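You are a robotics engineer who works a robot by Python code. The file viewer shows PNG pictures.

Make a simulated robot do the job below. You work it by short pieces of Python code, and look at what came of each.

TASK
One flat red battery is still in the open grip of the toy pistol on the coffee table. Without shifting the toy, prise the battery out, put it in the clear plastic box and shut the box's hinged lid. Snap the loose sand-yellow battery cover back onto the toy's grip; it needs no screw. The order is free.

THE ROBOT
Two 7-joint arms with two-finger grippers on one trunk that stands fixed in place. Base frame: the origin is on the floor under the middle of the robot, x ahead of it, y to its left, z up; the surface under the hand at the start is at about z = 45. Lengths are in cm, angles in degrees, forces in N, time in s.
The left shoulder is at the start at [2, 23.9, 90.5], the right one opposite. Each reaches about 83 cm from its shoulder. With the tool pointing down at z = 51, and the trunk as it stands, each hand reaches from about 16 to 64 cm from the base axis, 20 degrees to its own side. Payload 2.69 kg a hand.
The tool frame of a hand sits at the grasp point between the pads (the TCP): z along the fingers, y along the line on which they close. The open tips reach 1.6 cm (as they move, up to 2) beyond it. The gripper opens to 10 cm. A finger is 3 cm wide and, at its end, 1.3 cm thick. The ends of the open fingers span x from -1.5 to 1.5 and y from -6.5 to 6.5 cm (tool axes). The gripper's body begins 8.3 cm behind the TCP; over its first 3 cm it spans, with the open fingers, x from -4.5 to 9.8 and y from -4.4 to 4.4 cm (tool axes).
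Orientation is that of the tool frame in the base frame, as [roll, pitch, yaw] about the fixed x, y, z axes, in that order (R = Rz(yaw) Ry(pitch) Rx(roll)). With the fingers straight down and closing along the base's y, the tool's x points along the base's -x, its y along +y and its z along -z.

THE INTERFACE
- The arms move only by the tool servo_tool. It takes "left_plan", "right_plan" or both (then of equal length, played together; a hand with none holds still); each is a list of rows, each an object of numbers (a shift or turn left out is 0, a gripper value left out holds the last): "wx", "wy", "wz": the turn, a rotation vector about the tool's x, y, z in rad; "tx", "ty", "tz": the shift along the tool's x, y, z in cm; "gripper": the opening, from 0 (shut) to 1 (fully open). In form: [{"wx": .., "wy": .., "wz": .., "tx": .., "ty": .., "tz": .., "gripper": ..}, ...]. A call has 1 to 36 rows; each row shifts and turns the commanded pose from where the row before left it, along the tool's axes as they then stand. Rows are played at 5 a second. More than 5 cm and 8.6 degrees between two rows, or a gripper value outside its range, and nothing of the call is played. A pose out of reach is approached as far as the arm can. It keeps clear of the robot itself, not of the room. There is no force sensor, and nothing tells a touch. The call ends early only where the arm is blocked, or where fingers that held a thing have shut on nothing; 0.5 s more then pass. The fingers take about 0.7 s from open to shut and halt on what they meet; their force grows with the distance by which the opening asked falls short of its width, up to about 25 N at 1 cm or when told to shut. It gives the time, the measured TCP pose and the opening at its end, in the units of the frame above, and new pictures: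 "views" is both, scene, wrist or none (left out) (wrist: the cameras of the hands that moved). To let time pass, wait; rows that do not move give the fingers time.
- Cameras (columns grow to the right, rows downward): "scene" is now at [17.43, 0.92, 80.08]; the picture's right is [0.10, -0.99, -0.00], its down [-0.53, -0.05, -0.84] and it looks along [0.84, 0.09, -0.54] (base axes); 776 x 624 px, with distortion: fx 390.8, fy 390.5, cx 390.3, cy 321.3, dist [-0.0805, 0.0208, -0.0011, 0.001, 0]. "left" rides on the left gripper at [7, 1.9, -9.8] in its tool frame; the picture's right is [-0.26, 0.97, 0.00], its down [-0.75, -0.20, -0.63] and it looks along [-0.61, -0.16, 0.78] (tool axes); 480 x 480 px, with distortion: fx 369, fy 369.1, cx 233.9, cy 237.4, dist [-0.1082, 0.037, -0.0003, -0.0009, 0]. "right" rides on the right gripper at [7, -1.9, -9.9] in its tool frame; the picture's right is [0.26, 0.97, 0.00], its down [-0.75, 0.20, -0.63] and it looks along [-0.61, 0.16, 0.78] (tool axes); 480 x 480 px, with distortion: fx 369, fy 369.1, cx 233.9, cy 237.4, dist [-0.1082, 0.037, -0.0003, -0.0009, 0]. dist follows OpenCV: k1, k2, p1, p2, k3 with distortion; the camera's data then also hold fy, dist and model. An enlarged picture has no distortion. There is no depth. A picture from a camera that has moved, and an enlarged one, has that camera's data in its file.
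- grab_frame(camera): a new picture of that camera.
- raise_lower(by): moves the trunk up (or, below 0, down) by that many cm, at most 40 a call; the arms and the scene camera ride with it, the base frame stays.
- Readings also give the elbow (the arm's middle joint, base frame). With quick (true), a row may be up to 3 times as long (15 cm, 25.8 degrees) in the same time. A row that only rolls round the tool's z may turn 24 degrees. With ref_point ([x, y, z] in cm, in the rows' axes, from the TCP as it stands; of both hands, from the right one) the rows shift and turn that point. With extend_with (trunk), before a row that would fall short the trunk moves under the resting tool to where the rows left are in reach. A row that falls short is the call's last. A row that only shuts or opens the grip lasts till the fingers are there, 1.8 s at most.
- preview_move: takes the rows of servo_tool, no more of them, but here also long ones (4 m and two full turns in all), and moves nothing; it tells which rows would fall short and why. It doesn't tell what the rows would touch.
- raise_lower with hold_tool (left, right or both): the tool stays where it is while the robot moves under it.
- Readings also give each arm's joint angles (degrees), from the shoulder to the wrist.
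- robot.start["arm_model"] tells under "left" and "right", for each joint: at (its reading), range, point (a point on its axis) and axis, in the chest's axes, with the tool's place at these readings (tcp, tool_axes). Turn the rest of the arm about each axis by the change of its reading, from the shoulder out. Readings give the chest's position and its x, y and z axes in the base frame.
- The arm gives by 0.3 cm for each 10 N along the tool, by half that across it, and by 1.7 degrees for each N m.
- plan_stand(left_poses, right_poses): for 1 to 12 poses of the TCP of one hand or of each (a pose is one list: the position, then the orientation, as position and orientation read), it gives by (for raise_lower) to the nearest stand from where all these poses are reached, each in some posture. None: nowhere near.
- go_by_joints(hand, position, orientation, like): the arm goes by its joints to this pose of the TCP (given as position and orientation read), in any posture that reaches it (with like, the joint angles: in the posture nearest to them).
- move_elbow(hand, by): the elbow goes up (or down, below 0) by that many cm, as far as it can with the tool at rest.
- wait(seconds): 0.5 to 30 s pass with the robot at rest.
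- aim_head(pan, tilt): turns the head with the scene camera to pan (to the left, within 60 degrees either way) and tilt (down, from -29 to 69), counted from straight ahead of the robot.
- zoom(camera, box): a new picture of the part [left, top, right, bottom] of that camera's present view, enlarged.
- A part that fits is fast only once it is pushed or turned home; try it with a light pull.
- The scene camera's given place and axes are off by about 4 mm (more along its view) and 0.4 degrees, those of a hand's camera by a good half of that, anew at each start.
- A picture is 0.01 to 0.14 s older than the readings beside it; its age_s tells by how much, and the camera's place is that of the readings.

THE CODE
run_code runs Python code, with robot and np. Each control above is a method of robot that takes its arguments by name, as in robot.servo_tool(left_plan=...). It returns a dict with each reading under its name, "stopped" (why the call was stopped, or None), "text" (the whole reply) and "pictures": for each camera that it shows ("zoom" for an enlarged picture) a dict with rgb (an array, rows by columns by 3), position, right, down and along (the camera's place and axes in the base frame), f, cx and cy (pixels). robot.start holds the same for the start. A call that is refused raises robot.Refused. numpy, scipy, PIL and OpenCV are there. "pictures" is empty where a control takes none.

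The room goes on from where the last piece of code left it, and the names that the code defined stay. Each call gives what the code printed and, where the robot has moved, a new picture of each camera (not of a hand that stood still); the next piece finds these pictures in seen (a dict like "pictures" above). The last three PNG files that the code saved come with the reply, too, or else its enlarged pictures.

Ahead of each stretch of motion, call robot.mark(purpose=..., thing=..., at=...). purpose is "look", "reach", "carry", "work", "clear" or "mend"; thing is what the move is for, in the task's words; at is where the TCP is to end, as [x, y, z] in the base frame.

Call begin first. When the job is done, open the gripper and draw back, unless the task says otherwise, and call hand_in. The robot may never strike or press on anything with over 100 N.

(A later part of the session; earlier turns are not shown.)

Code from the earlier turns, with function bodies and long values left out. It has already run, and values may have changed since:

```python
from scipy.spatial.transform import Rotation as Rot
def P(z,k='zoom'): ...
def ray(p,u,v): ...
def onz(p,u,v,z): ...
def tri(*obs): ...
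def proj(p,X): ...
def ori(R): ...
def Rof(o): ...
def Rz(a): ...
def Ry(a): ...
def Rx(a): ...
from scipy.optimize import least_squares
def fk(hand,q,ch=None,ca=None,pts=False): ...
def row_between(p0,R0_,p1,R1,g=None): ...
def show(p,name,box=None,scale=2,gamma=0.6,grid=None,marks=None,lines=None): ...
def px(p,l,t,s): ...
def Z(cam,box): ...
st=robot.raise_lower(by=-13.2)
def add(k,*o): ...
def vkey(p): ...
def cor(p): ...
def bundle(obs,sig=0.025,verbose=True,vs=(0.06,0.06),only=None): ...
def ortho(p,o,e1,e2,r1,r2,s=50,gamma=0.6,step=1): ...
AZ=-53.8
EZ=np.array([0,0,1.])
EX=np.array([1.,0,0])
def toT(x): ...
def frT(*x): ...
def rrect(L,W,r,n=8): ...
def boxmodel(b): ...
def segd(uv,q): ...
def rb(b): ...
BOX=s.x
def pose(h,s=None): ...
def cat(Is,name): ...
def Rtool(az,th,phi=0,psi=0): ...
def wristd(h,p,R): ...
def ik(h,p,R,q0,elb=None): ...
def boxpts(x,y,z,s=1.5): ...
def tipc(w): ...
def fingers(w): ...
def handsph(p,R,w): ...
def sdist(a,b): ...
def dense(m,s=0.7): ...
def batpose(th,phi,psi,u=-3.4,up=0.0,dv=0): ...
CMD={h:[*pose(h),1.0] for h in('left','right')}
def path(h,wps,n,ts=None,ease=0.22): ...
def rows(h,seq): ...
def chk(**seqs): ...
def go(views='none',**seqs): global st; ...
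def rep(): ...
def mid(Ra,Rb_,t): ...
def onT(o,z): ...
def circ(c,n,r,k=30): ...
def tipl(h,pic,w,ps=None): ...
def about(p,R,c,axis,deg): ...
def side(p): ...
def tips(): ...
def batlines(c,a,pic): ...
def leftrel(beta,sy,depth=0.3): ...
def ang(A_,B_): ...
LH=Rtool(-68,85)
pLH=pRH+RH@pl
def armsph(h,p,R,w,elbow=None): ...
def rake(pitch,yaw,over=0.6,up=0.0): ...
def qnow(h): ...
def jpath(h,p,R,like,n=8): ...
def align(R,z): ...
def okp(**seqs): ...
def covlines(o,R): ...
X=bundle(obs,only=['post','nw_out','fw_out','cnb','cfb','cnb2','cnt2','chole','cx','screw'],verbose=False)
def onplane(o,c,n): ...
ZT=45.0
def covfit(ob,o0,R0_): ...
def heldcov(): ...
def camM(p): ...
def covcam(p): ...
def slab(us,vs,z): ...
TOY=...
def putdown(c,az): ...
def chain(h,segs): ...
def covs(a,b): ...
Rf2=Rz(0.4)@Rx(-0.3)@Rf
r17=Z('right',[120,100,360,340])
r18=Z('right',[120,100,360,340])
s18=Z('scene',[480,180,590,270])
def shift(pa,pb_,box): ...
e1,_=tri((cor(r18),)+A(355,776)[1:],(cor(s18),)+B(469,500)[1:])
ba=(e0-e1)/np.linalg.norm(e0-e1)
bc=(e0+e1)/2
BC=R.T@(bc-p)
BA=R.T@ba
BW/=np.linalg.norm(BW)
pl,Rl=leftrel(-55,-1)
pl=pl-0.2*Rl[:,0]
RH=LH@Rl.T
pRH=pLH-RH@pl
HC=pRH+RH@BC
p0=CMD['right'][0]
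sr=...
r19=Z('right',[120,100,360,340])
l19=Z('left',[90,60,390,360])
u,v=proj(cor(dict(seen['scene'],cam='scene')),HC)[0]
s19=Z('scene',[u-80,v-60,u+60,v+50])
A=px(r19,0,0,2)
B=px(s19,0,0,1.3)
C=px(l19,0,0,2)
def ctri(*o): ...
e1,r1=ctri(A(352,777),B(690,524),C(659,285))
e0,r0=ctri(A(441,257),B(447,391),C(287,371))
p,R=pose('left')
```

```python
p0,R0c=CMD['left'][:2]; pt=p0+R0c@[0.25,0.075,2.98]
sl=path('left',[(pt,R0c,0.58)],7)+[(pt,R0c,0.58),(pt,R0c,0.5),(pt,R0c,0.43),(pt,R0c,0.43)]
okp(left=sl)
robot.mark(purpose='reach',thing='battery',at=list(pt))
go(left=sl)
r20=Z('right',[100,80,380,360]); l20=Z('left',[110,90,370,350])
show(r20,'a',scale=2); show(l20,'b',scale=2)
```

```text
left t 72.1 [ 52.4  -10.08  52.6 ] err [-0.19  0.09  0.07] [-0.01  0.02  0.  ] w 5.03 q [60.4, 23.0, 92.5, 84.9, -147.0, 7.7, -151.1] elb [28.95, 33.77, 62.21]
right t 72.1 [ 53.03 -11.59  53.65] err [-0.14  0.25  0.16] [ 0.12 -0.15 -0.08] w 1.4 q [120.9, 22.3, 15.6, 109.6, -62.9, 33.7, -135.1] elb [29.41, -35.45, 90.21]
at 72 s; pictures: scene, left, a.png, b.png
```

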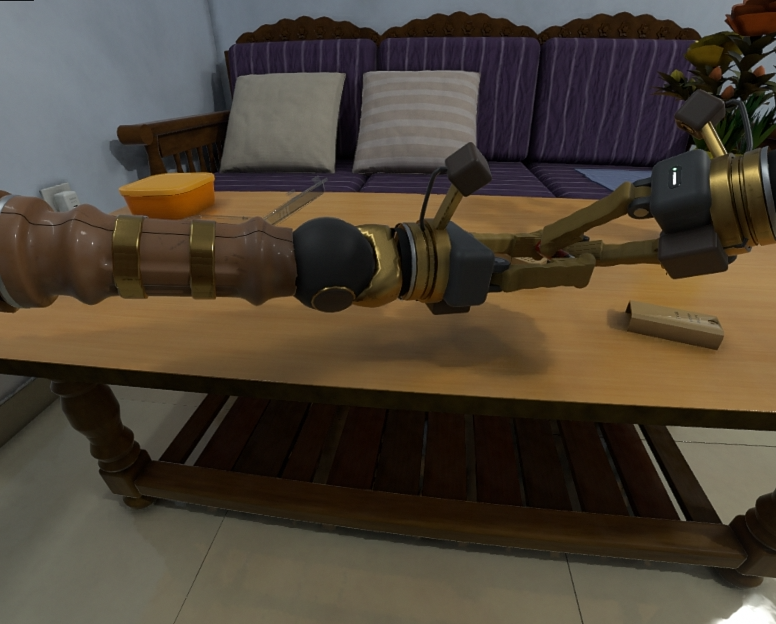

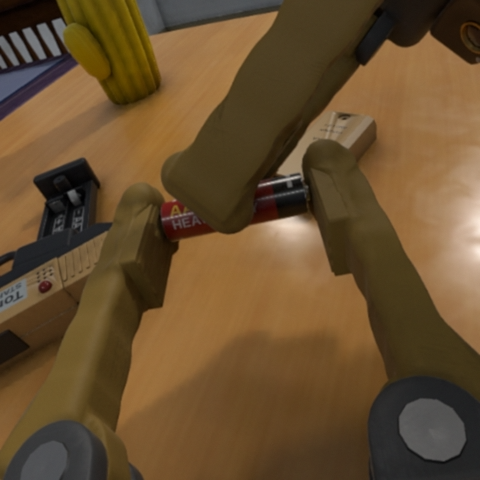

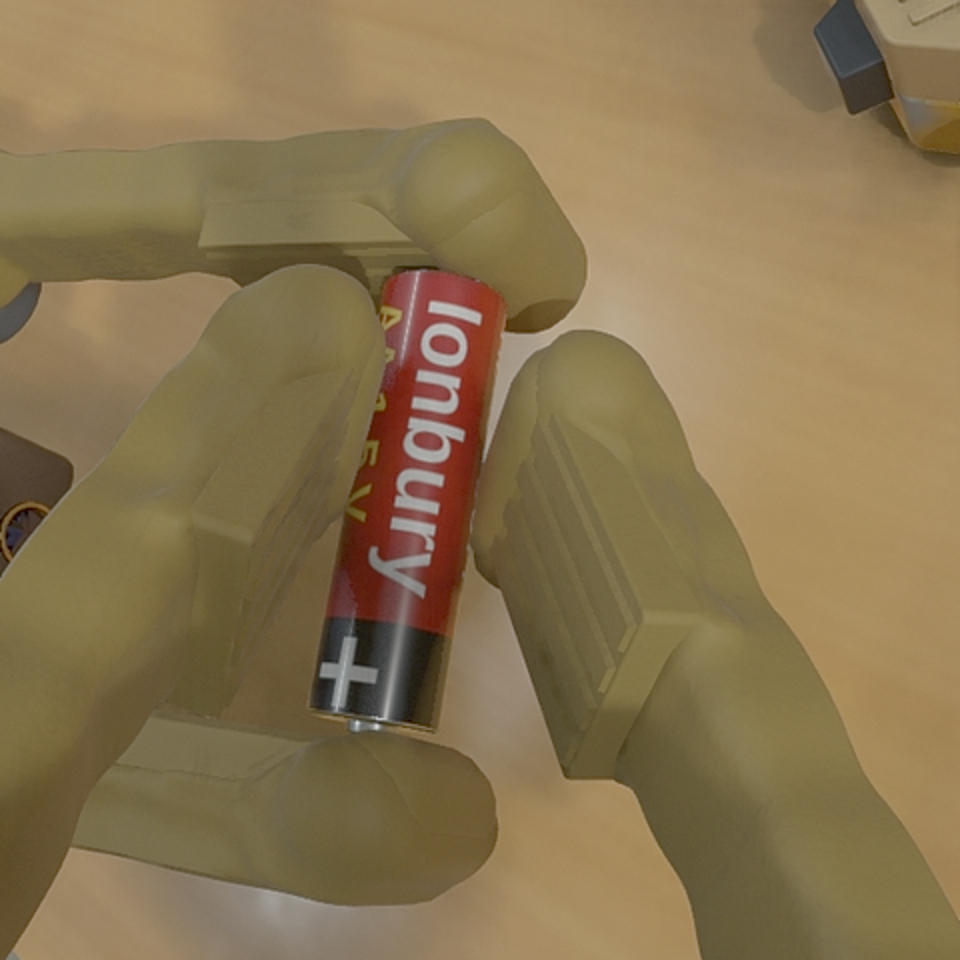

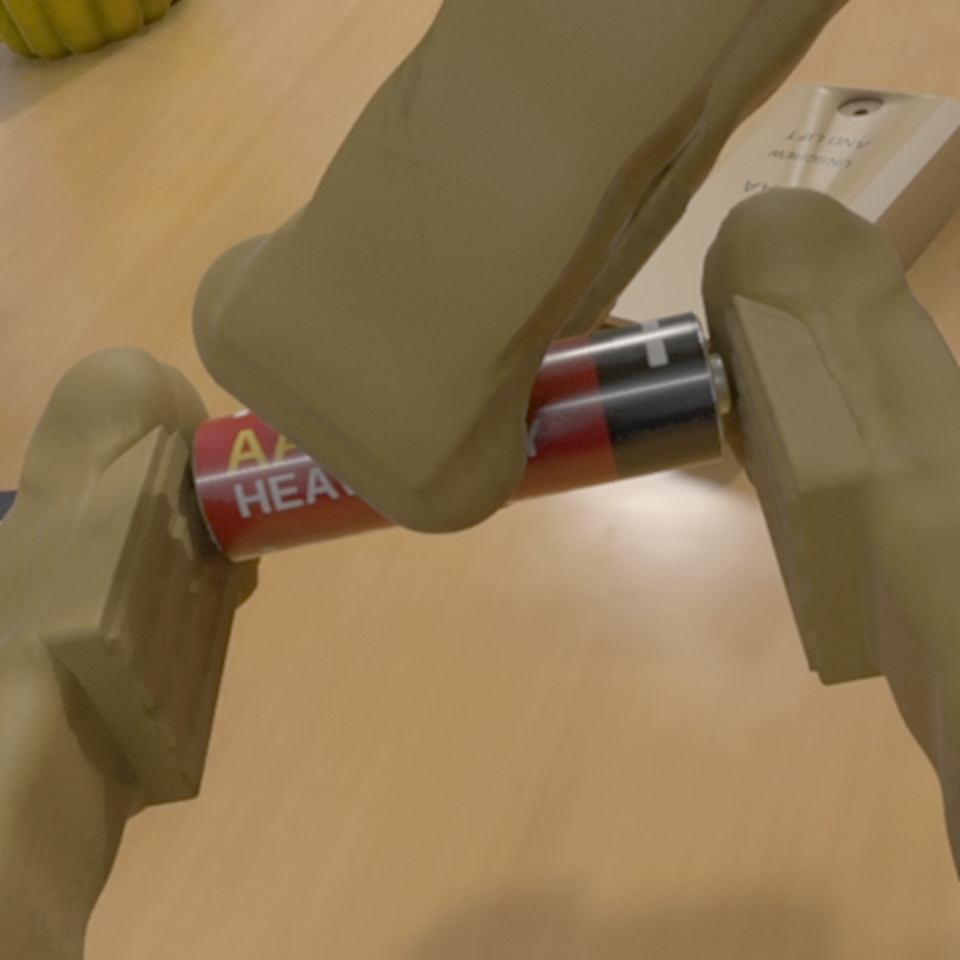

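```python
s=least_squares(rb,BOX); BOX=s.x; print(BOX); m1,m2=boxmodel(BOX); HB=BOX[:3]; RB=Rz(BOX[3])
print('barcode in lid frame',(RB@Rx(BOX[6])).T@(X['barcode']-HB))
def lidsph(a):
    Rl_=RB@Rx(a); g=[[x,y,1.05] for x in np.arange(-8,8.1,1) for y in np.arange(1,12.1,1)]
    pts=np.vstack([dense(rrect(BOX[4],BOX[5],2.2)+[0,0.2,0]),g,[[x,13.9,0] for x in(-2,-1,0,1,2)]]); return np.c_[HB+pts@Rl_.T,np.full(len(pts),0.25)]
RIM=np.c_[dense(m1),np.full(len(dense(m1)),0.25)]; LID=np.vstack([lidsph(BOX[6]),RIM])
Rdrop=Rtool(BOX[3],28); BL=np.array([0.1,0,0.83])
pdrop=HB+RB@[-1.5,6.45,0]; pdrop[2]=ZT+0.15+0.95; pdrop=pdrop-Rdrop@[-0.7,0,1.2]; print(pdrop,pdrop+Rdrop@BL)
pl0,Rl0=CMD['left'][:2]; pr0,Rr0=CMD['right'][:2]
COV_R=Rz(71.7); COV_O=np.array([51.81,-27.87,ZT+0.02])
Rc2=Rtool(71.7-180,42); pc2=COV_O+COV_R@[6.4,0,0.85]-Rc2@[-0.7,0,1.2]; print(pc2,wristd('right',pc2,Rc2))
sl=path('left',[(pl0-1.5*Rl0[:,2],Rl0),(np.array([56,10,62.5]),mid(Rl0,Rdrop,0.55)),(np.array([59.5,27,61]),mid(Rl0,Rdrop,0.9)),(pdrop+EZ*6,Rdrop)],33,ts=[0.08,0.5,0.8,1],ease=0.15)
sr=path('right',[(pr0-2.5*Rr0[:,2]-0.8*Rr0@BW,Rr0,0.27),(np.array([54,-20,54]),mid(Rr0,Rc2,0.42),0.45),(pc2+EZ*2.3,Rc2,0.58)],33,ts=[0.09,0.52,1],ease=0.15)
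sr=[(a,b,max(c,0.27)) for a,b,c in sr]
chk(left=sl,right=sr); print(min(sdist(handsph(a,b,c*10),TOY) for a,b,c in sr))
```

```text
[ 62.71  26.42  49.2   -5.79  17.58  12.37 148.84]
barcode in lid frame [-3.66  5.39  1.22]
[61.93 32.99 47.49] [62.4  32.94 46.8 ]
[ 53.91 -21.53  47.23] 60.39213554568425
left 33 max step 2.29 5.13 wrist 51.9
right 33 max step 0.76 6.43 wrist 59.86
right hand would fall short: row 21, 22, 23, 24, 25, 26, 27, 28, 29, 30, 31 (row 21: the arm would meet the robot's body; short by 0.3 cm and 5.0 degrees; another posture of the arm reaches the last pose; with extend_with the robot looks for a place from which the rows are in reach)
arm-arm [ 0.7  0.7  0.7  0.5  0.2  0.3  1.5  3.3  5.5  7.8 10.3 12.9 15.5 18.
 19.3 20.7 22.  23.6 25.2 26.8 28.5 30.1 30.7 31.1 31.3 31.5 31.8 32.1
 32.5 32.8 33.  33.2 33.3]
left box [6.8 6.8 6.7 6.6 6.3 5.9 5.9 6.1 6.7 6.8 6.5 6.4 6.2 6.6 6.3 5.  3.9 3.5
 4.  4.7 4.3 4.6 5.6 6.9 7.7 7.8 7.5 6.3 5.1 4.2 3.7 3.4 3.3] low 48.77
right box [24.2 24.4 24.7 25.2 25.7 26.1 26.6 27.1 27.6 28.1 28.6 29.1 29.7 30.2
 30.7 31.1 30.5 30.  29.5 29.  28.5 27.8 27.1 26.4 25.7 24.3 23.  21.8
 20.9 20.4 20.1 20.  19.9] low 47.4
5.201819963137921
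at 72 s; pictures: scene
```

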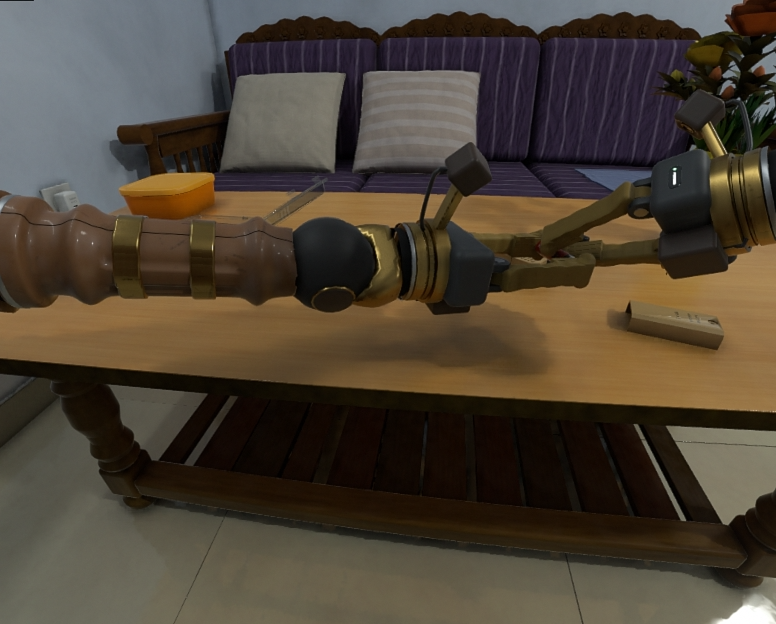

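```python
away=-(0.45*Rr0[:,2]+0.7*Rr0@BW); away/=np.linalg.norm(away); print(away)
def rpath(az,el,f,n=30):
    Rv=align(mid(Rr0,Rc2,f),Rz(az)@Ry(el)@EX)
    sq=path('right',[(pr0+2.5*away,mid(Rr0,Rv,0.05),0.26),(np.array([54,-18,54.5]),Rv,0.4),(pc2+EZ*2.3,Rc2,0.58)],n,ts=[0.07,0.07+0.93*ang(Rr0,Rv)/(ang(Rr0,Rv)+ang(Rv,Rc2)),1],ease=0.15)
    return [(a,b,max(c,0.26)) for a,b,c in sq],ang(Rr0,Rv)+ang(Rv,Rc2)
for az in(-10,5,20,35):
    for el in(45,55,65):
        sq,tot=rpath(az,el,0.3); print(az,el,round(tot),robot.preview_move(right_plan=rows('right',sq))['text'][:100])
```

```text
[-0.78  0.22 -0.59]
-10 45 133 right hand would fall short: row 16, 17, 18, 19, 20, 21, 22, 23, 24, 25, 26, 27, 28 (row 16: the arm
-10 55 133 right hand would fall short: row 15, 16, 17, 18, 19, 20, 21, 22, 23, 24, 25, 26, 27, 28 (row 15: the
-10 65 136 every row is in reach
5 45 131 right hand would fall short: row 17, 18, 19, 20, 21, 22, 23, 24, 25, 26, 27, 28 (row 17: the arm wou
5 55 132 right hand would fall short: row 16, 17, 18, 19, 20, 21, 22, 23, 24, 25, 26, 27, 28 (row 16: the arm
5 65 136 every row is in reach
20 45 131 right hand would fall short: row 17, 18, 19, 20, 21, 22, 23, 24, 25, 26, 27, 28 (row 17: the arm wou
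20 55 133 every row is in reach
20 65 137 every row is in reach
35 45 134 every row is in reach
35 55 136 every row is in reach
35 65 140 every row is in reach
at 72 s; pictures: scene
```

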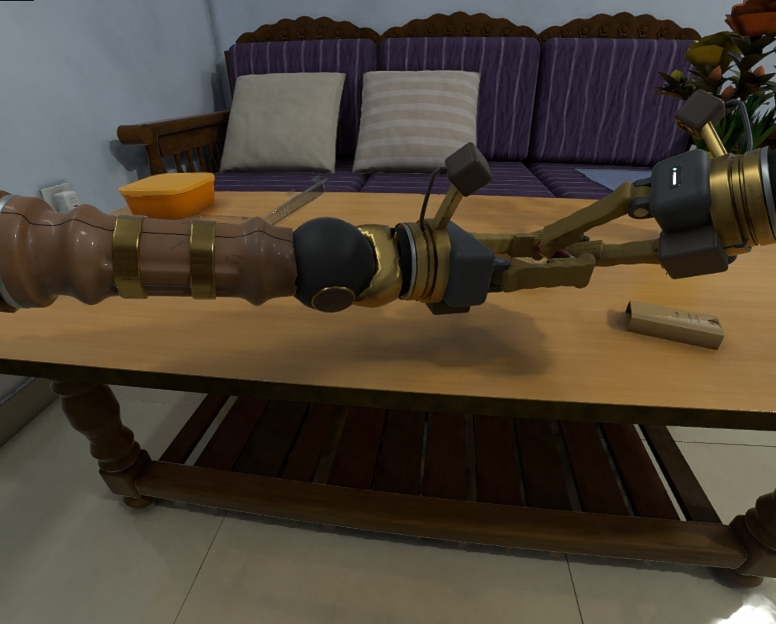

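```python
away=-0.45*Rr0[:,2]+0.7*Rr0@BW; away/=np.linalg.norm(away); print(away)
sq,_=rpath(25,62,0.3,n=31)
sr=[(pr0,Rr0,0.26)]*2+sq+[sq[-1]]*2
sq=path('left',[(pl0-2.0*Rl0[:,2]+0.4*EZ,Rl0),(np.array([56,10,62.5]),mid(Rl0,Rdrop,0.55)),(np.array([59.5,27,61]),mid(Rl0,Rdrop,0.9)),(pdrop+EZ*6,Rdrop)],30,ts=[0.06,0.5,0.8,1],ease=0.17)
sl=[tuple(CMD['left'])]*5+sq
chk(left=sl,right=sr)
def batL(a,b): return np.array([[*(a+b@(BL+[0,y,0])),0.72] for y in np.linspace(-1.8,1.8,7)])
print(np.array([sdist(batL(l[0],l[1]),handsph(r[0],r[1],r[2]*10)) for l,r in zip(sl,sr)]).round(1))
```

```text
[-0.07 -0.69  0.72]
left 35 max step 2.6 5.49 wrist 51.9
right 35 max step 0.87 6.52 wrist 59.86
every row is in reach
arm-arm [ 0.6  0.6  0.7  1.1  1.6  1.9  1.9  2.2  3.   4.1  5.5  7.3  9.1 10.9
 11.8 12.9 14.3 15.8 17.4 18.8 20.4 22.4 24.5 26.  27.3 28.5 29.4 30.1
 30.7 31.4 32.1 32.6 32.9 33.2 33.3]
left box [6.8 6.8 6.8 6.8 6.8 6.8 6.7 6.6 6.2 5.8 5.7 6.  6.8 6.3 6.3 6.2 6.3 6.9
 5.7 4.4 3.6 3.8 4.7 4.2 4.7 5.9 7.3 7.8 7.6 6.6 5.3 4.3 3.7 3.4 3.3] low 48.77
right box [24.2 24.2 24.3 24.6 25.1 25.7 26.3 26.8 27.3 27.7 28.1 28.5 28.8 29.1
 29.5 29.9 29.9 29.4 29.  28.6 28.2 27.7 27.1 26.6 26.1 25.1 23.8 22.6
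 21.5 20.8 20.3 20.  19.9 19.9 19.9] low 47.4
[ 0.5  0.5  0.5  0.6  1.   1.5  1.6  2.1  3.   4.3  6.   7.8  9.7 11.7
 13.1 14.3 15.6 17.1 18.7 20.1 21.7 23.7 25.8 27.4 28.7 29.9 30.8 31.5
 32.3 33.3 34.3 35.1 35.7 36.2 36.3]
at 72 s; pictures: scene
```

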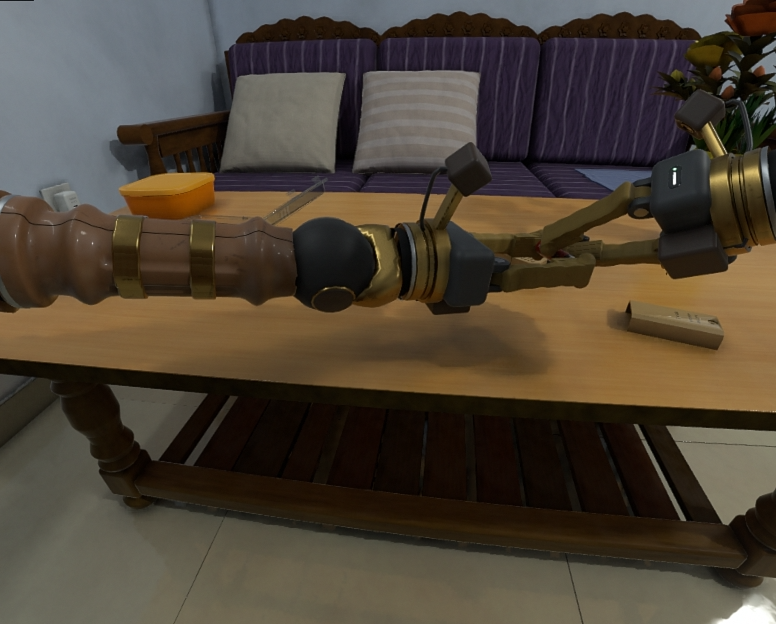

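```python
robot.mark(purpose='clear',thing='battery',at=list(pr0))
go(right=sr[:1])
l21=Z('left',[110,90,370,350]); sh=shift(l20,l21,[100,212,160,265]); sh2=shift(l20,l21,[290,170,350,230]); print(sh,sh2)
assert abs(st['left_width']-5.03)<0.08 and np.abs(sh[0]).max()<5 and np.abs(sh2[0]).max()<5
robot.mark(purpose='carry',thing='battery',at=list(pdrop))
okp(left=sl[2:],right=sr[2:]); go(left=sl[2:],right=sr[2:])
l22=dict(robot.grab_frame(camera='left')['pictures']['left'],cam='left'); s22=Z('scene',[90,140,350,350]); r22=Z('right',[90,20,390,320])
show(cor(l22),'a',scale=2,gamma=1,lines=[dense(m1)]); show(cor(s22),'b',scale=1.3,gamma=1); show(cor(r22),'c',scale=2,lines=covlines(COV_O,COV_R))
```

```text
left t 72.8 [52.53 -9.92 52.53] err [-0.06  0.25 -0.  ] [ 0.01 -0.02  0.4 ] w 5.03 q [60.3, 23.1, 92.7, 84.9, -147.0, 7.6, -151.1] elb [28.91, 33.57, 62.44]
right t 72.8 [ 52.91 -11.85  53.52] err [-0.26 -0.01  0.03] [ 0.04 -0.12 -0.14] w 2.61 q [120.9, 22.4, 15.5, 109.7, -63.0, 33.7, -135.1] elb [29.02, -35.49, 90.43]
(array([-0.17,  0.02]), 0.99) (array([-0.08,  0.19]), 0.99)
left t 80.4 [61.73 33.02 53.7 ] err [-0.2   0.03  0.21] [ 0.14 -0.32 -0.11] w 5.03 q [87.0, 51.5, 86.0, 83.6, -106.3, -57.8, -148.5] elb [24.51, 47.31, 76.18]
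right t 80.4 [ 53.6  -21.51  49.55] err [-0.31  0.02  0.02] [ 0.14  0.11 -0.03] w 5.84 q [104.6, -15.9, 2.4, 53.3, -33.0, -78.4, -40.9] elb [32.72, -14.93, 82.15]
at 80 s; pictures: scene, right, left, a.png, b.png, c.png
```

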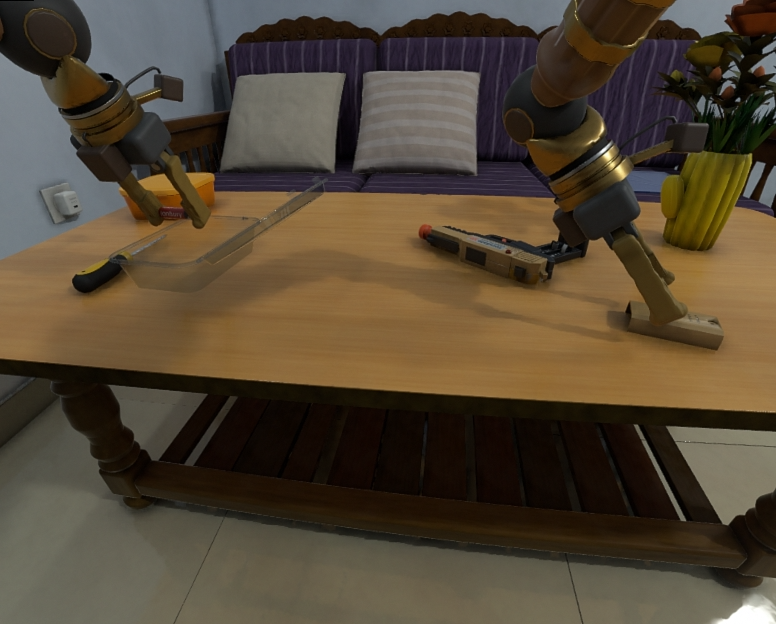

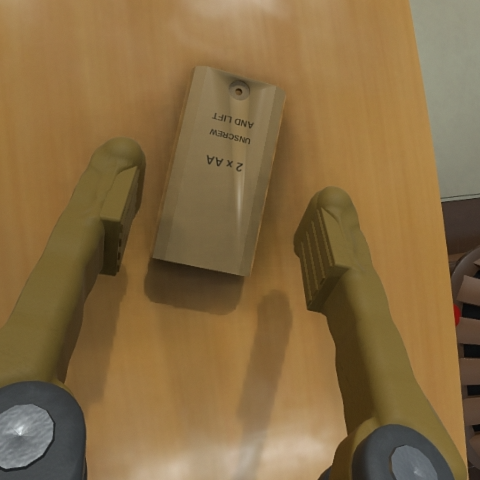

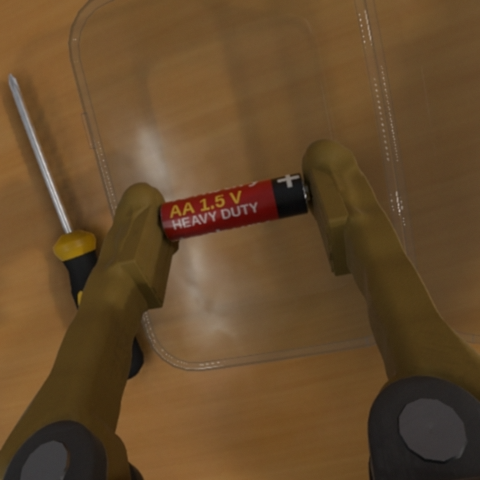

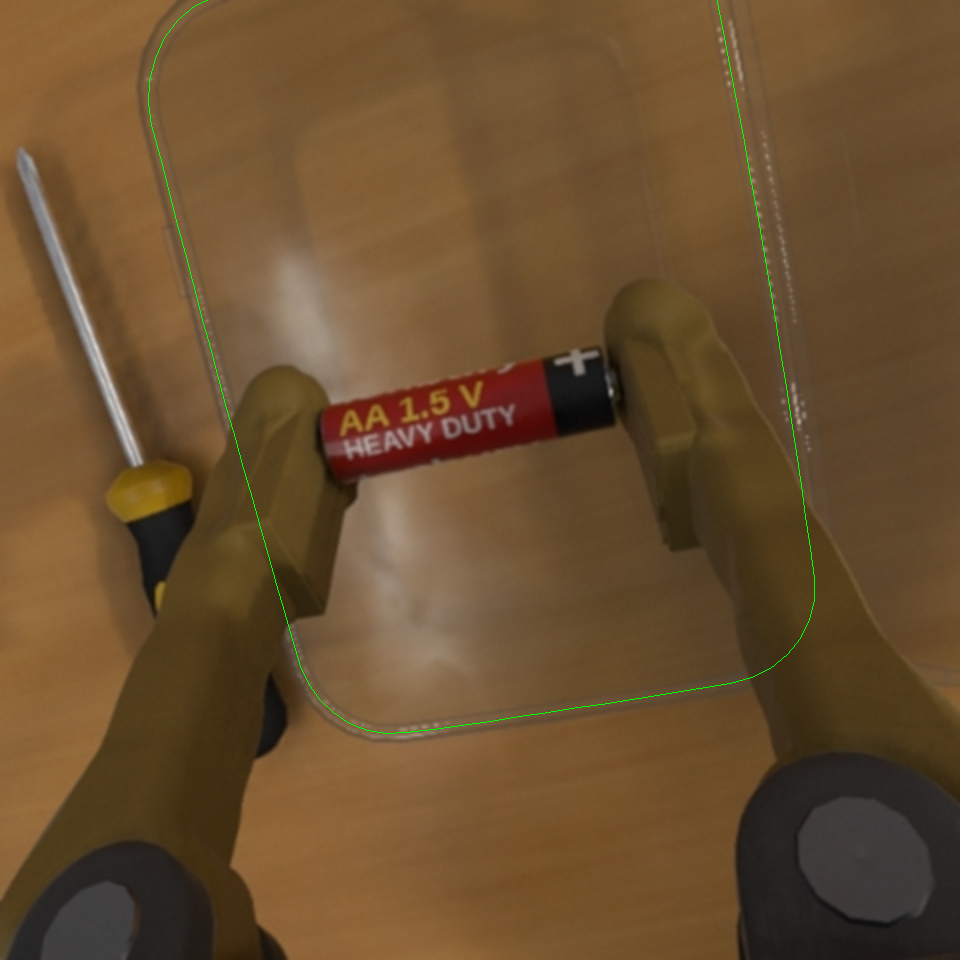

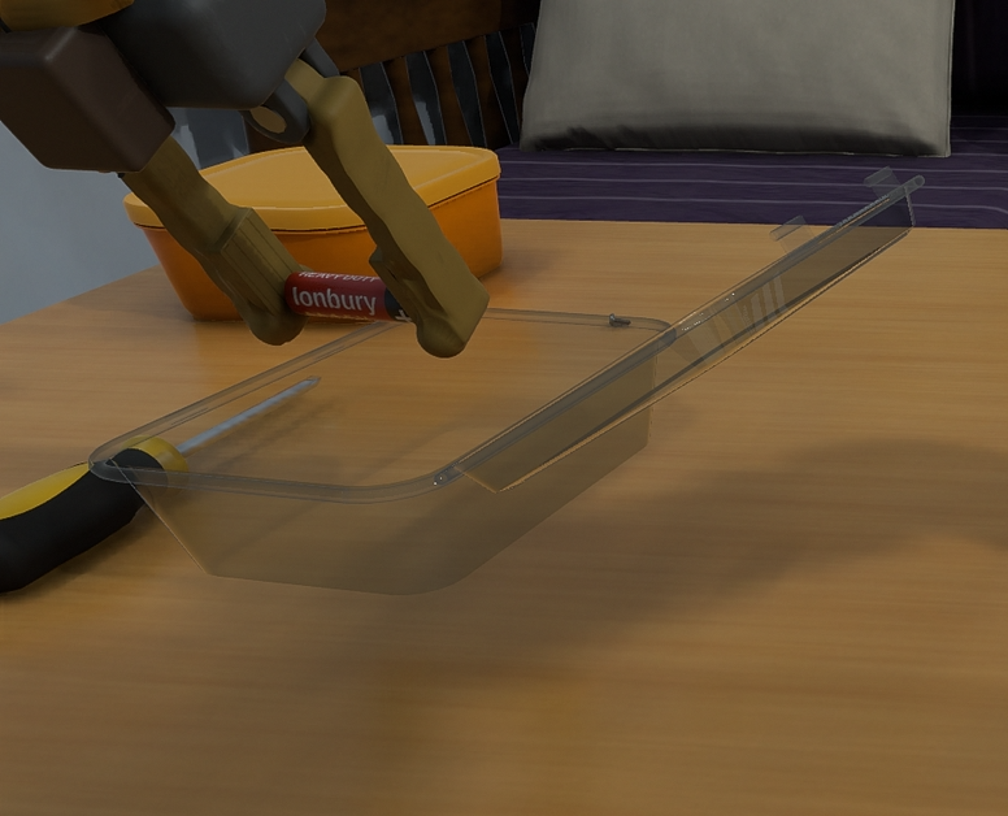

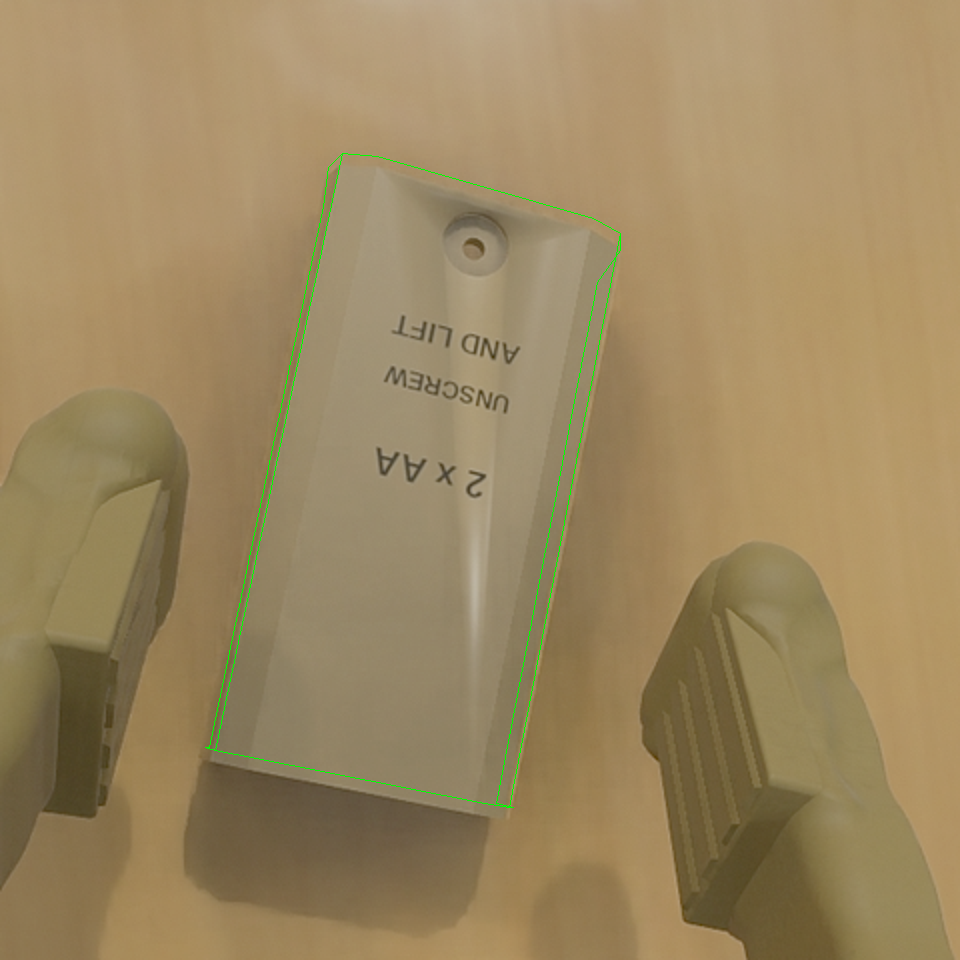

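```python
pdr=pdrop-0.1*EZ; pc3=pc2+np.array([0.3,-0.02,0])+0.15*COV_R[:,0]+0.03*EZ
sl=path('left',[(pdr,Rdrop)],9); sr=path('right',[(pc3,Rc2,0.54)],9)
sl+=[(pdr,Rdrop,0.43),(pdr,Rdrop,0.59),(pdr,Rdrop,0.59),(pdr,Rdrop,0.59)]
sr+=[(pc3,Rc2,0.54),(pc3,Rc2,0.44),(pc3,Rc2,0.3),(pc3,Rc2,0.3)]
print(min(sdist(handsph(a,b,5.9),LID) for a,b,c in sl))
okp(left=sl,right=sr)
robot.mark(purpose='carry',thing='battery',at=list(pdr))
go(left=sl,right=sr)
s23=Z('scene',[90,140,350,350]); r23=Z('right',[80,10,400,330])
show(s23,'a',scale=1.3,gamma=1); show(r23,'b',scale=2,grid=50)
```

```text
1.3634246287518275
left t 84.4 [61.83 33.13 47.53] err [-0.1   0.14  0.14] [-0.01 -0.1  -0.11] w 5.99 q [80.8, 49.4, 84.5, 79.8, -109.2, -51.1, -147.8] elb [24.91, 46.45, 73.34]
right t 84.4 [ 54.   -21.33  47.4 ] err [-0.26  0.07  0.14] [ 0.07  0.21 -0.3 ] w 4.34 q [99.6, -16.0, 1.5, 47.8, -33.2, -79.4, -40.9] elb [33.17, -14.83, 79.8]
at 84 s; pictures: scene, right, left, a.png, b.png
```

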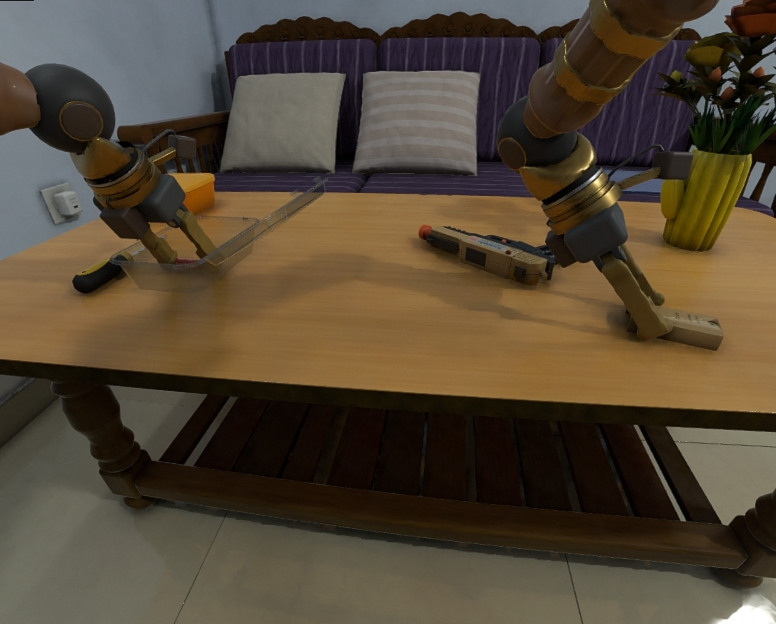

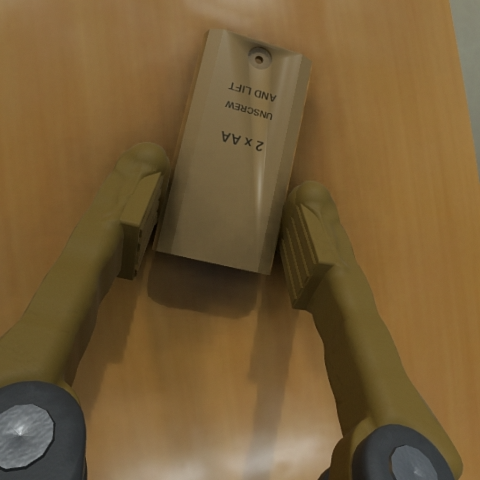

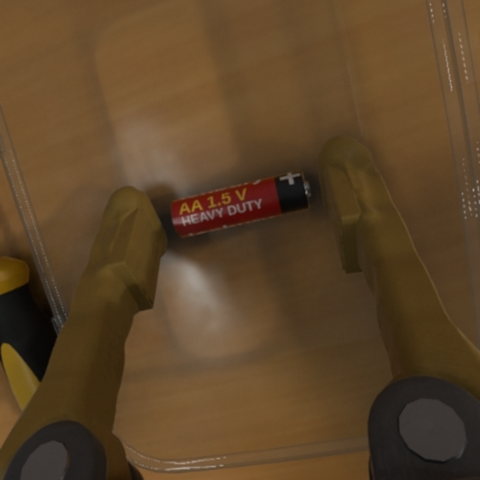

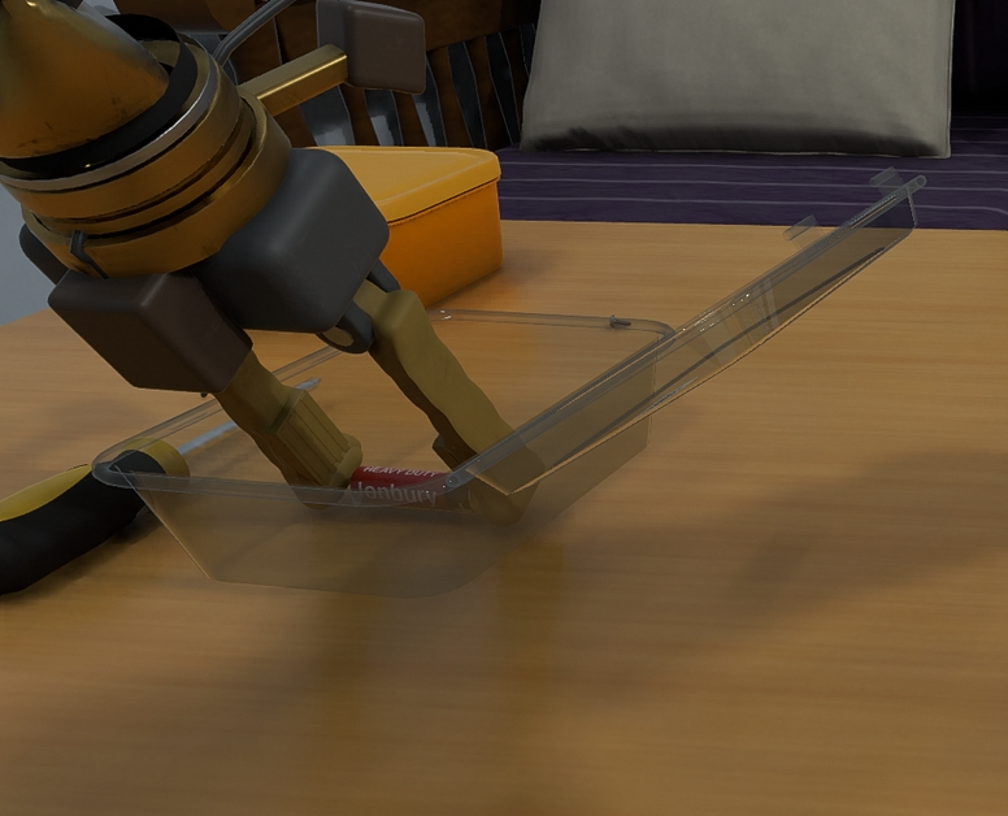

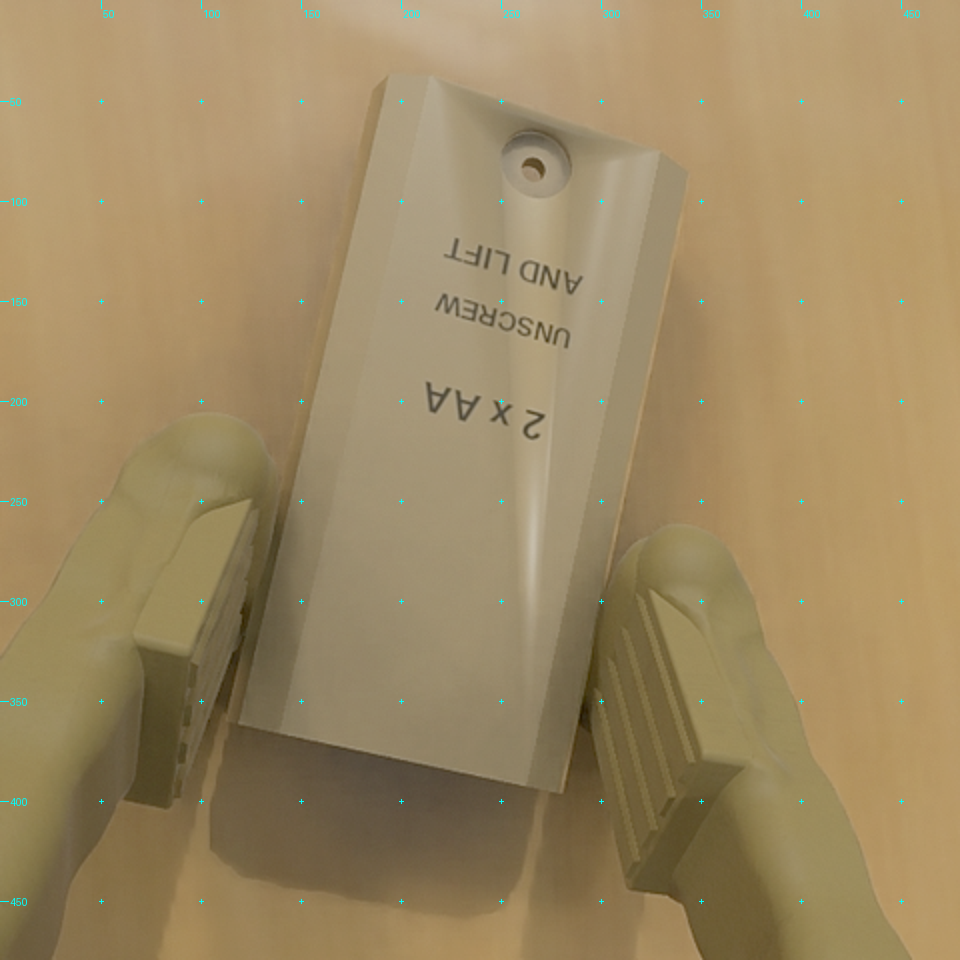

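```python
r23b=Z('right',[195,10,320,135]); r23a=Z('right',[148,185,283,320])
show(r23b,'a',scale=2,grid=50); show(r23a,'b',scale=2,grid=50)
l23=dict(robot.grab_frame(camera='left')['pictures']['left'],cam='left')
A=px(s23,0,0,1.3)
rim=[A(200,408),A(300,362),A(520,315),A(600,320),A(150,482),A(260,494),A(380,500),(l23,18,200),(l23,45,285),(l23,220,462),(l23,340,448),(l23,432,20),(l23,463,190)]
lid=[A(500,448),A(600,385),A(800,258),A(900,192),A(920,181)]
def rb2(x): return rb([x[0],x[1],BOX[2],x[2],BOX[4],BOX[5],x[3]])
s=least_squares(rb2,BOX[[0,1,3,6]]); print(s.x,BOX,np.array(s.fun))
```

```text
[ 62.59  26.37  -4.83 148.67] [ 62.71  26.42  49.2   -5.79  17.58  12.37 148.84] [0.09 0.06 0.08 0.07 0.06 0.03 0.01 0.67 0.86 0.01 0.1  0.13 0.95 0.19
 0.09 0.03 0.04 0.11]
at 84 s; pictures: a.png, b.png
```

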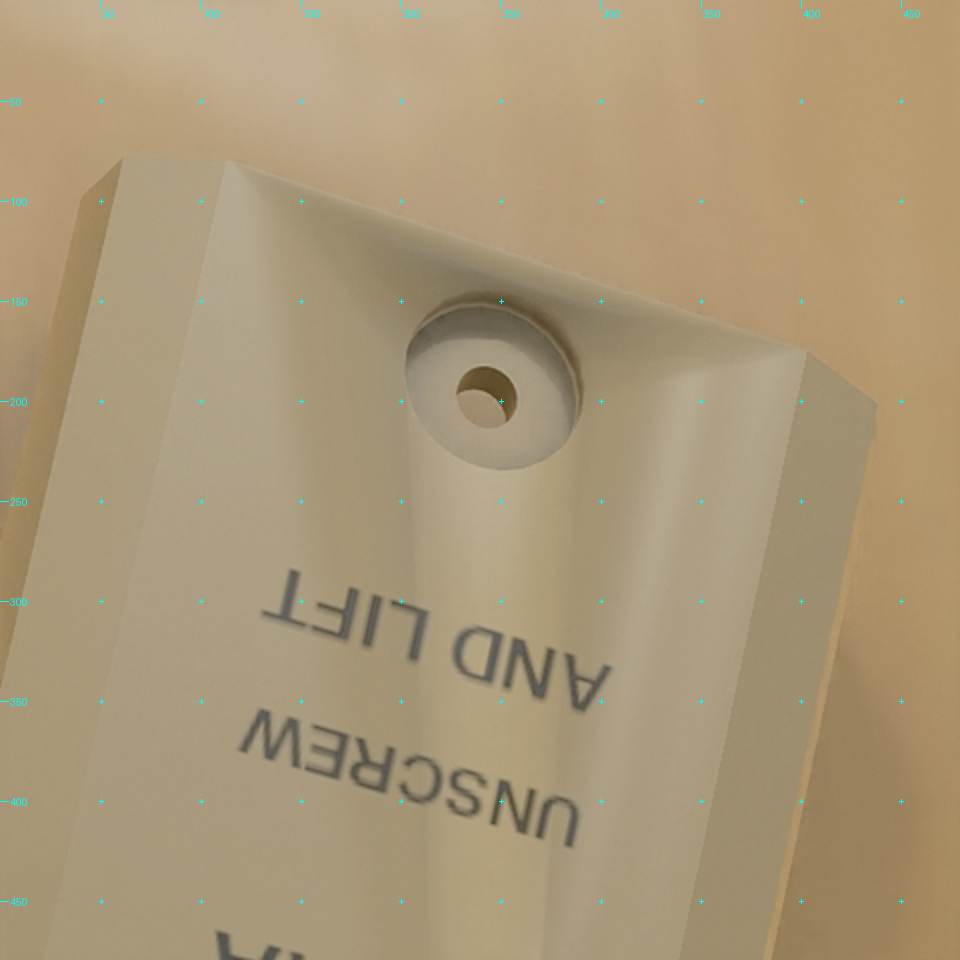

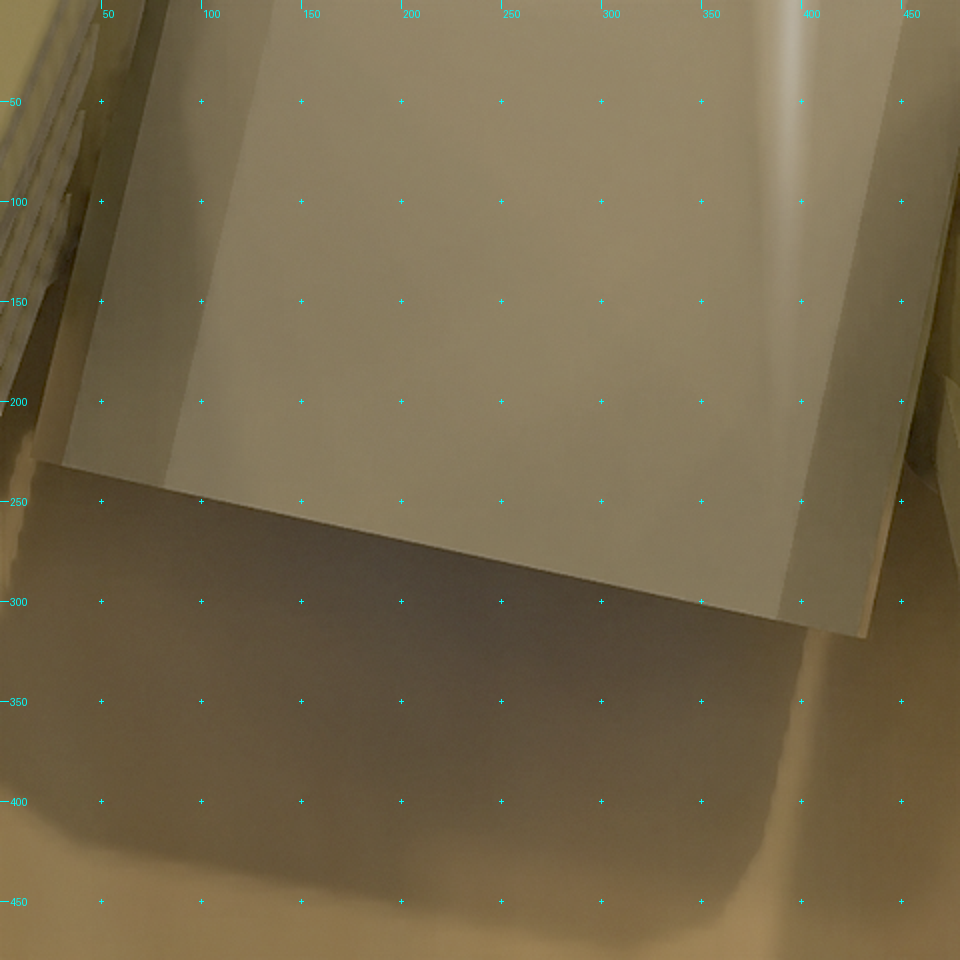

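```python
BOX[[0,1,3,6]]=s.x; m1,m2=boxmodel(BOX); HB=BOX[:3]; RB=Rz(BOX[3]); RIM=np.c_[dense(m1),np.full(len(dense(m1)),0.25)]; LID=np.vstack([lidsph(BOX[6]),RIM])
A=px(r23b,0,0,2);B=px(r23a,0,0,2)
cob=[('Rs',A(80,198)),('Rc',A(124,157)),('Rt',A(228,160)),('Lt',A(806,351)),('Lc',A(877,401)),('hole',A(486,397)),('ARs',B(29,458)),('ARc',B(63,465)),('ARt',B(164,487)),('ALt',B(777,619)),('ALc',B(858,636)),('ALs',B(867,639))]
o,Rc_=covfit(cob,COV_O,COV_R); print(o,Rot.from_matrix(Rc_).as_euler('xyz',degrees=True))
c0,M0=camM(r23b); COc=np.linalg.solve(M0,o-c0); CRc=np.linalg.solve(M0,Rc_)
p,R=pose('right'); CO=R.T@(o-p); CR=R.T@Rc_; print(CO)
def place(phi,up=0,du=0,dv=0,yaw=0,pitch=0):
    Rc=Rz(AZ+yaw)@Ry(pitch)@Rx(phi)@Rz(180); edge=frT(-3.47+du,-2.13+dv,up)   # near bottom edge, mid length
    o=edge-Rc@[4.075,2.145,0]; R=Rc@CR.T; return o-R@CO,R
for phi in(9,10,11,12,13): print(phi,wristd('right',*place(phi)),sdist(handsph(*place(phi),5.4),TOY))
pv_,Rv_=place(12,up=2.7)
pr0,Rr0=CMD['right'][:2]; pl0,Rl0=CMD['left'][:2]
sr=path('right',[(pr0+np.array([0.3,0,3]),mid(Rr0,Rv_,0.03)),(np.array([63,-18,54]),mid(Rr0,Rv_,0.6)),(pv_,Rv_)],30,ts=[0.15,0.58,1])
print(np.array([sdist(covs(a,b),TOY) for a,b,c in sr]).round(1))
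def lidpose(a,gap,Xo,rho,az,pitch):
    R=Rtool(BOX[3]+az,90-pitch); Rl_=RB@Rx(a); n=Rl_[:,2]
    F=fingers(0); pts=F[:,:3]@R.T; k=np.argmin(pts@n)
    c=HB+Rl_@[Xo,rho,1.3+0.8+gap]; tipm=R@[0,0,1.0]
    return c-tipm-n*((pts[k]-tipm)@n),R
pls,Rls=lidpose(BOX[6],1.5,-3,10.3,45,15); print(pls)
sl=path('left',[(pl0+np.array([-1.5,0,6]),Rl0,0.59),(np.array([51,25,57]),mid(Rl0,Rls,0.4),0.2),(np.array([49.5,14,53]),mid(Rl0,Rls,0.8),0.0),(pls-4.5*Rls[:,2]-1.0*EZ,Rls,0.0),(pls,Rls,0.0)],30,ts=[0.15,0.42,0.68,0.88,1],ease=0.15)
chk(left=sl,right=sr)
```

```text
fit res 0.019
[ 51.78 -27.81  45.11] [ 0.02 -0.26 70.27]
[3.56 0.03 6.28]
9 61.83144198172718 0.23233025538340402
10 61.55151674147705 0.26750554319283426
11 61.273395936878096 0.22595724678175844
12 60.99718954541864 0.1851253741325548
13 60.72300839744652 0.1450881681842412
[9.6 9.6 9.6 9.6 9.5 9.4 9.3 9.  8.5 7.8 7.1 6.3 5.6 5.  4.6 4.4 4.4 4.1
 3.8 3.7 3.3 2.9 2.5 2.3 2.  1.7 1.2 1.  0.8 0.8]
[57.92 14.88 50.95]
left 30 max step 2.35 4.99 wrist 52.89
right 30 max step 1.22 4.06 wrist 60.72
every row is in reach
arm-arm [33.1 33.1 33.1 33.  33.  32.9 32.5 31.4 29.8 28.  26.1 24.3 22.5 20.7
 18.6 16.5 14.5 12.9 11.8 11.2 10.5  9.6  8.7  7.7  7.   6.8  7.   7.2
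  7.4  7.5]
left box [1.5 1.4 1.4 1.3 1.9 2.7 3.3 3.6 3.9 3.7 3.3 3.1 2.8 2.2 1.4 0.6 0.9 1.6
 2.4 3.  2.9 2.7 2.7 3.  3.  2.7 2.3 1.9 1.6 1.5] low 45.45
right box [19.  19.1 19.2 19.3 19.5 19.7 19.9 20.  20.  19.9 19.8 19.7 19.6 19.5
 19.4 19.3 19.2 19.1 19.  18.8 18.6 18.4 18.2 17.9 17.6 17.4 17.2 17.1
 17.  17. ] low 45.18
at 84 s; pictures: scene
```

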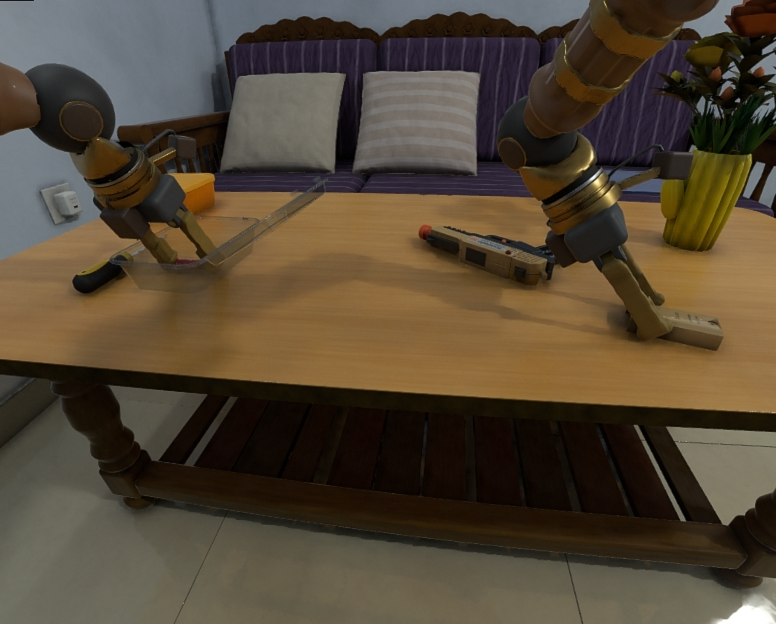

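```python
PHI=6.5
pv_,Rv_=place(PHI,up=2.7); pv_=pv_+np.array([0.18,-0.08,-0.08])
sr=path('right',[(pr0+np.array([0.3,0,3]),mid(Rr0,Rv_,0.03)),(np.array([63,-18,54]),mid(Rr0,Rv_,0.65)),(pv_,Rv_)],29,ts=[0.15,0.58,1])
sl=path('left',[(pl0+np.array([-1.5,0,6]),Rl0,0.59),(np.array([49.5,26,56]),mid(Rl0,Rls,0.4),0.2),(np.array([48.5,14.5,53]),mid(Rl0,Rls,0.8),0.0),(pls-4.5*Rls[:,2]-1.0*EZ,Rls,0.0),(pls,Rls,0.0)],29,ts=[0.15,0.42,0.68,0.88,1],ease=0.15)
chk(left=sl,right=sr); okp(left=sl,right=sr)
assert min(sdist(armsph('left',a,b,c*10),LID) for a,b,c in sl)>1.2
robot.mark(purpose='carry',thing='battery cover',at=list(pv_))
go(left=sl,right=sr)
r24=Z('right',[100,0,400,300]); s24=Z('scene',[495,190,615,287]); s24b=Z('scene',[150,130,430,355])
show(r24,'a',scale=2); show(s24,'b',scale=1.3); show(s24b,'c',scale=1.2,gamma=1)
```

```text
left 29 max step 2.57 5.16 wrist 52.89
right 29 max step 1.26 4.57 wrist 62.15
every row is in reach
arm-arm [33.1 33.1 33.1 33.  33.  32.9 32.3 31.2 29.6 27.9 26.2 24.6 23.  21.
 18.7 16.5 14.6 13.1 12.2 11.4 10.3  9.1  8.   7.1  6.8  6.9  7.2  7.3
  7.4]
left box [1.5 1.5 1.3 1.3 2.1 2.8 3.2 3.4 3.4 3.1 3.3 3.5 3.3 2.7 2.  1.6 2.1 2.8
 3.4 3.5 3.1 2.8 2.9 3.  2.7 2.3 1.9 1.6 1.5] low 45.47
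right box [19.  19.1 19.2 19.4 19.5 19.8 19.9 20.  19.9 19.7 19.6 19.5 19.4 19.3
 19.2 19.1 19.  18.8 18.6 18.4 18.1 17.8 17.4 17.  16.7 16.5 16.3 16.1
 16.1] low 45.19
left t 90.9 [57.9  14.94 50.94] err [-0.02  0.06 -0.01] [ 0.16  0.13 -0.1 ] w 0.01 q [95.9, -0.3, 41.5, 85.5, -136.7, -96.7, -37.0] elb [34.46, 21.78, 78.45]
right t 90.9 [ 69.08 -13.85  51.13] err [-0.15 -0.01 -0.05] [ 0.    0.34 -0.48] w 4.34 q [98.7, -17.7, 8.4, 37.1, -57.6, -54.8, -73.9] elb [32.83, -13.33, 78.88]
at 91 s; pictures: scene, right, left, a.png, b.png, c.png
```

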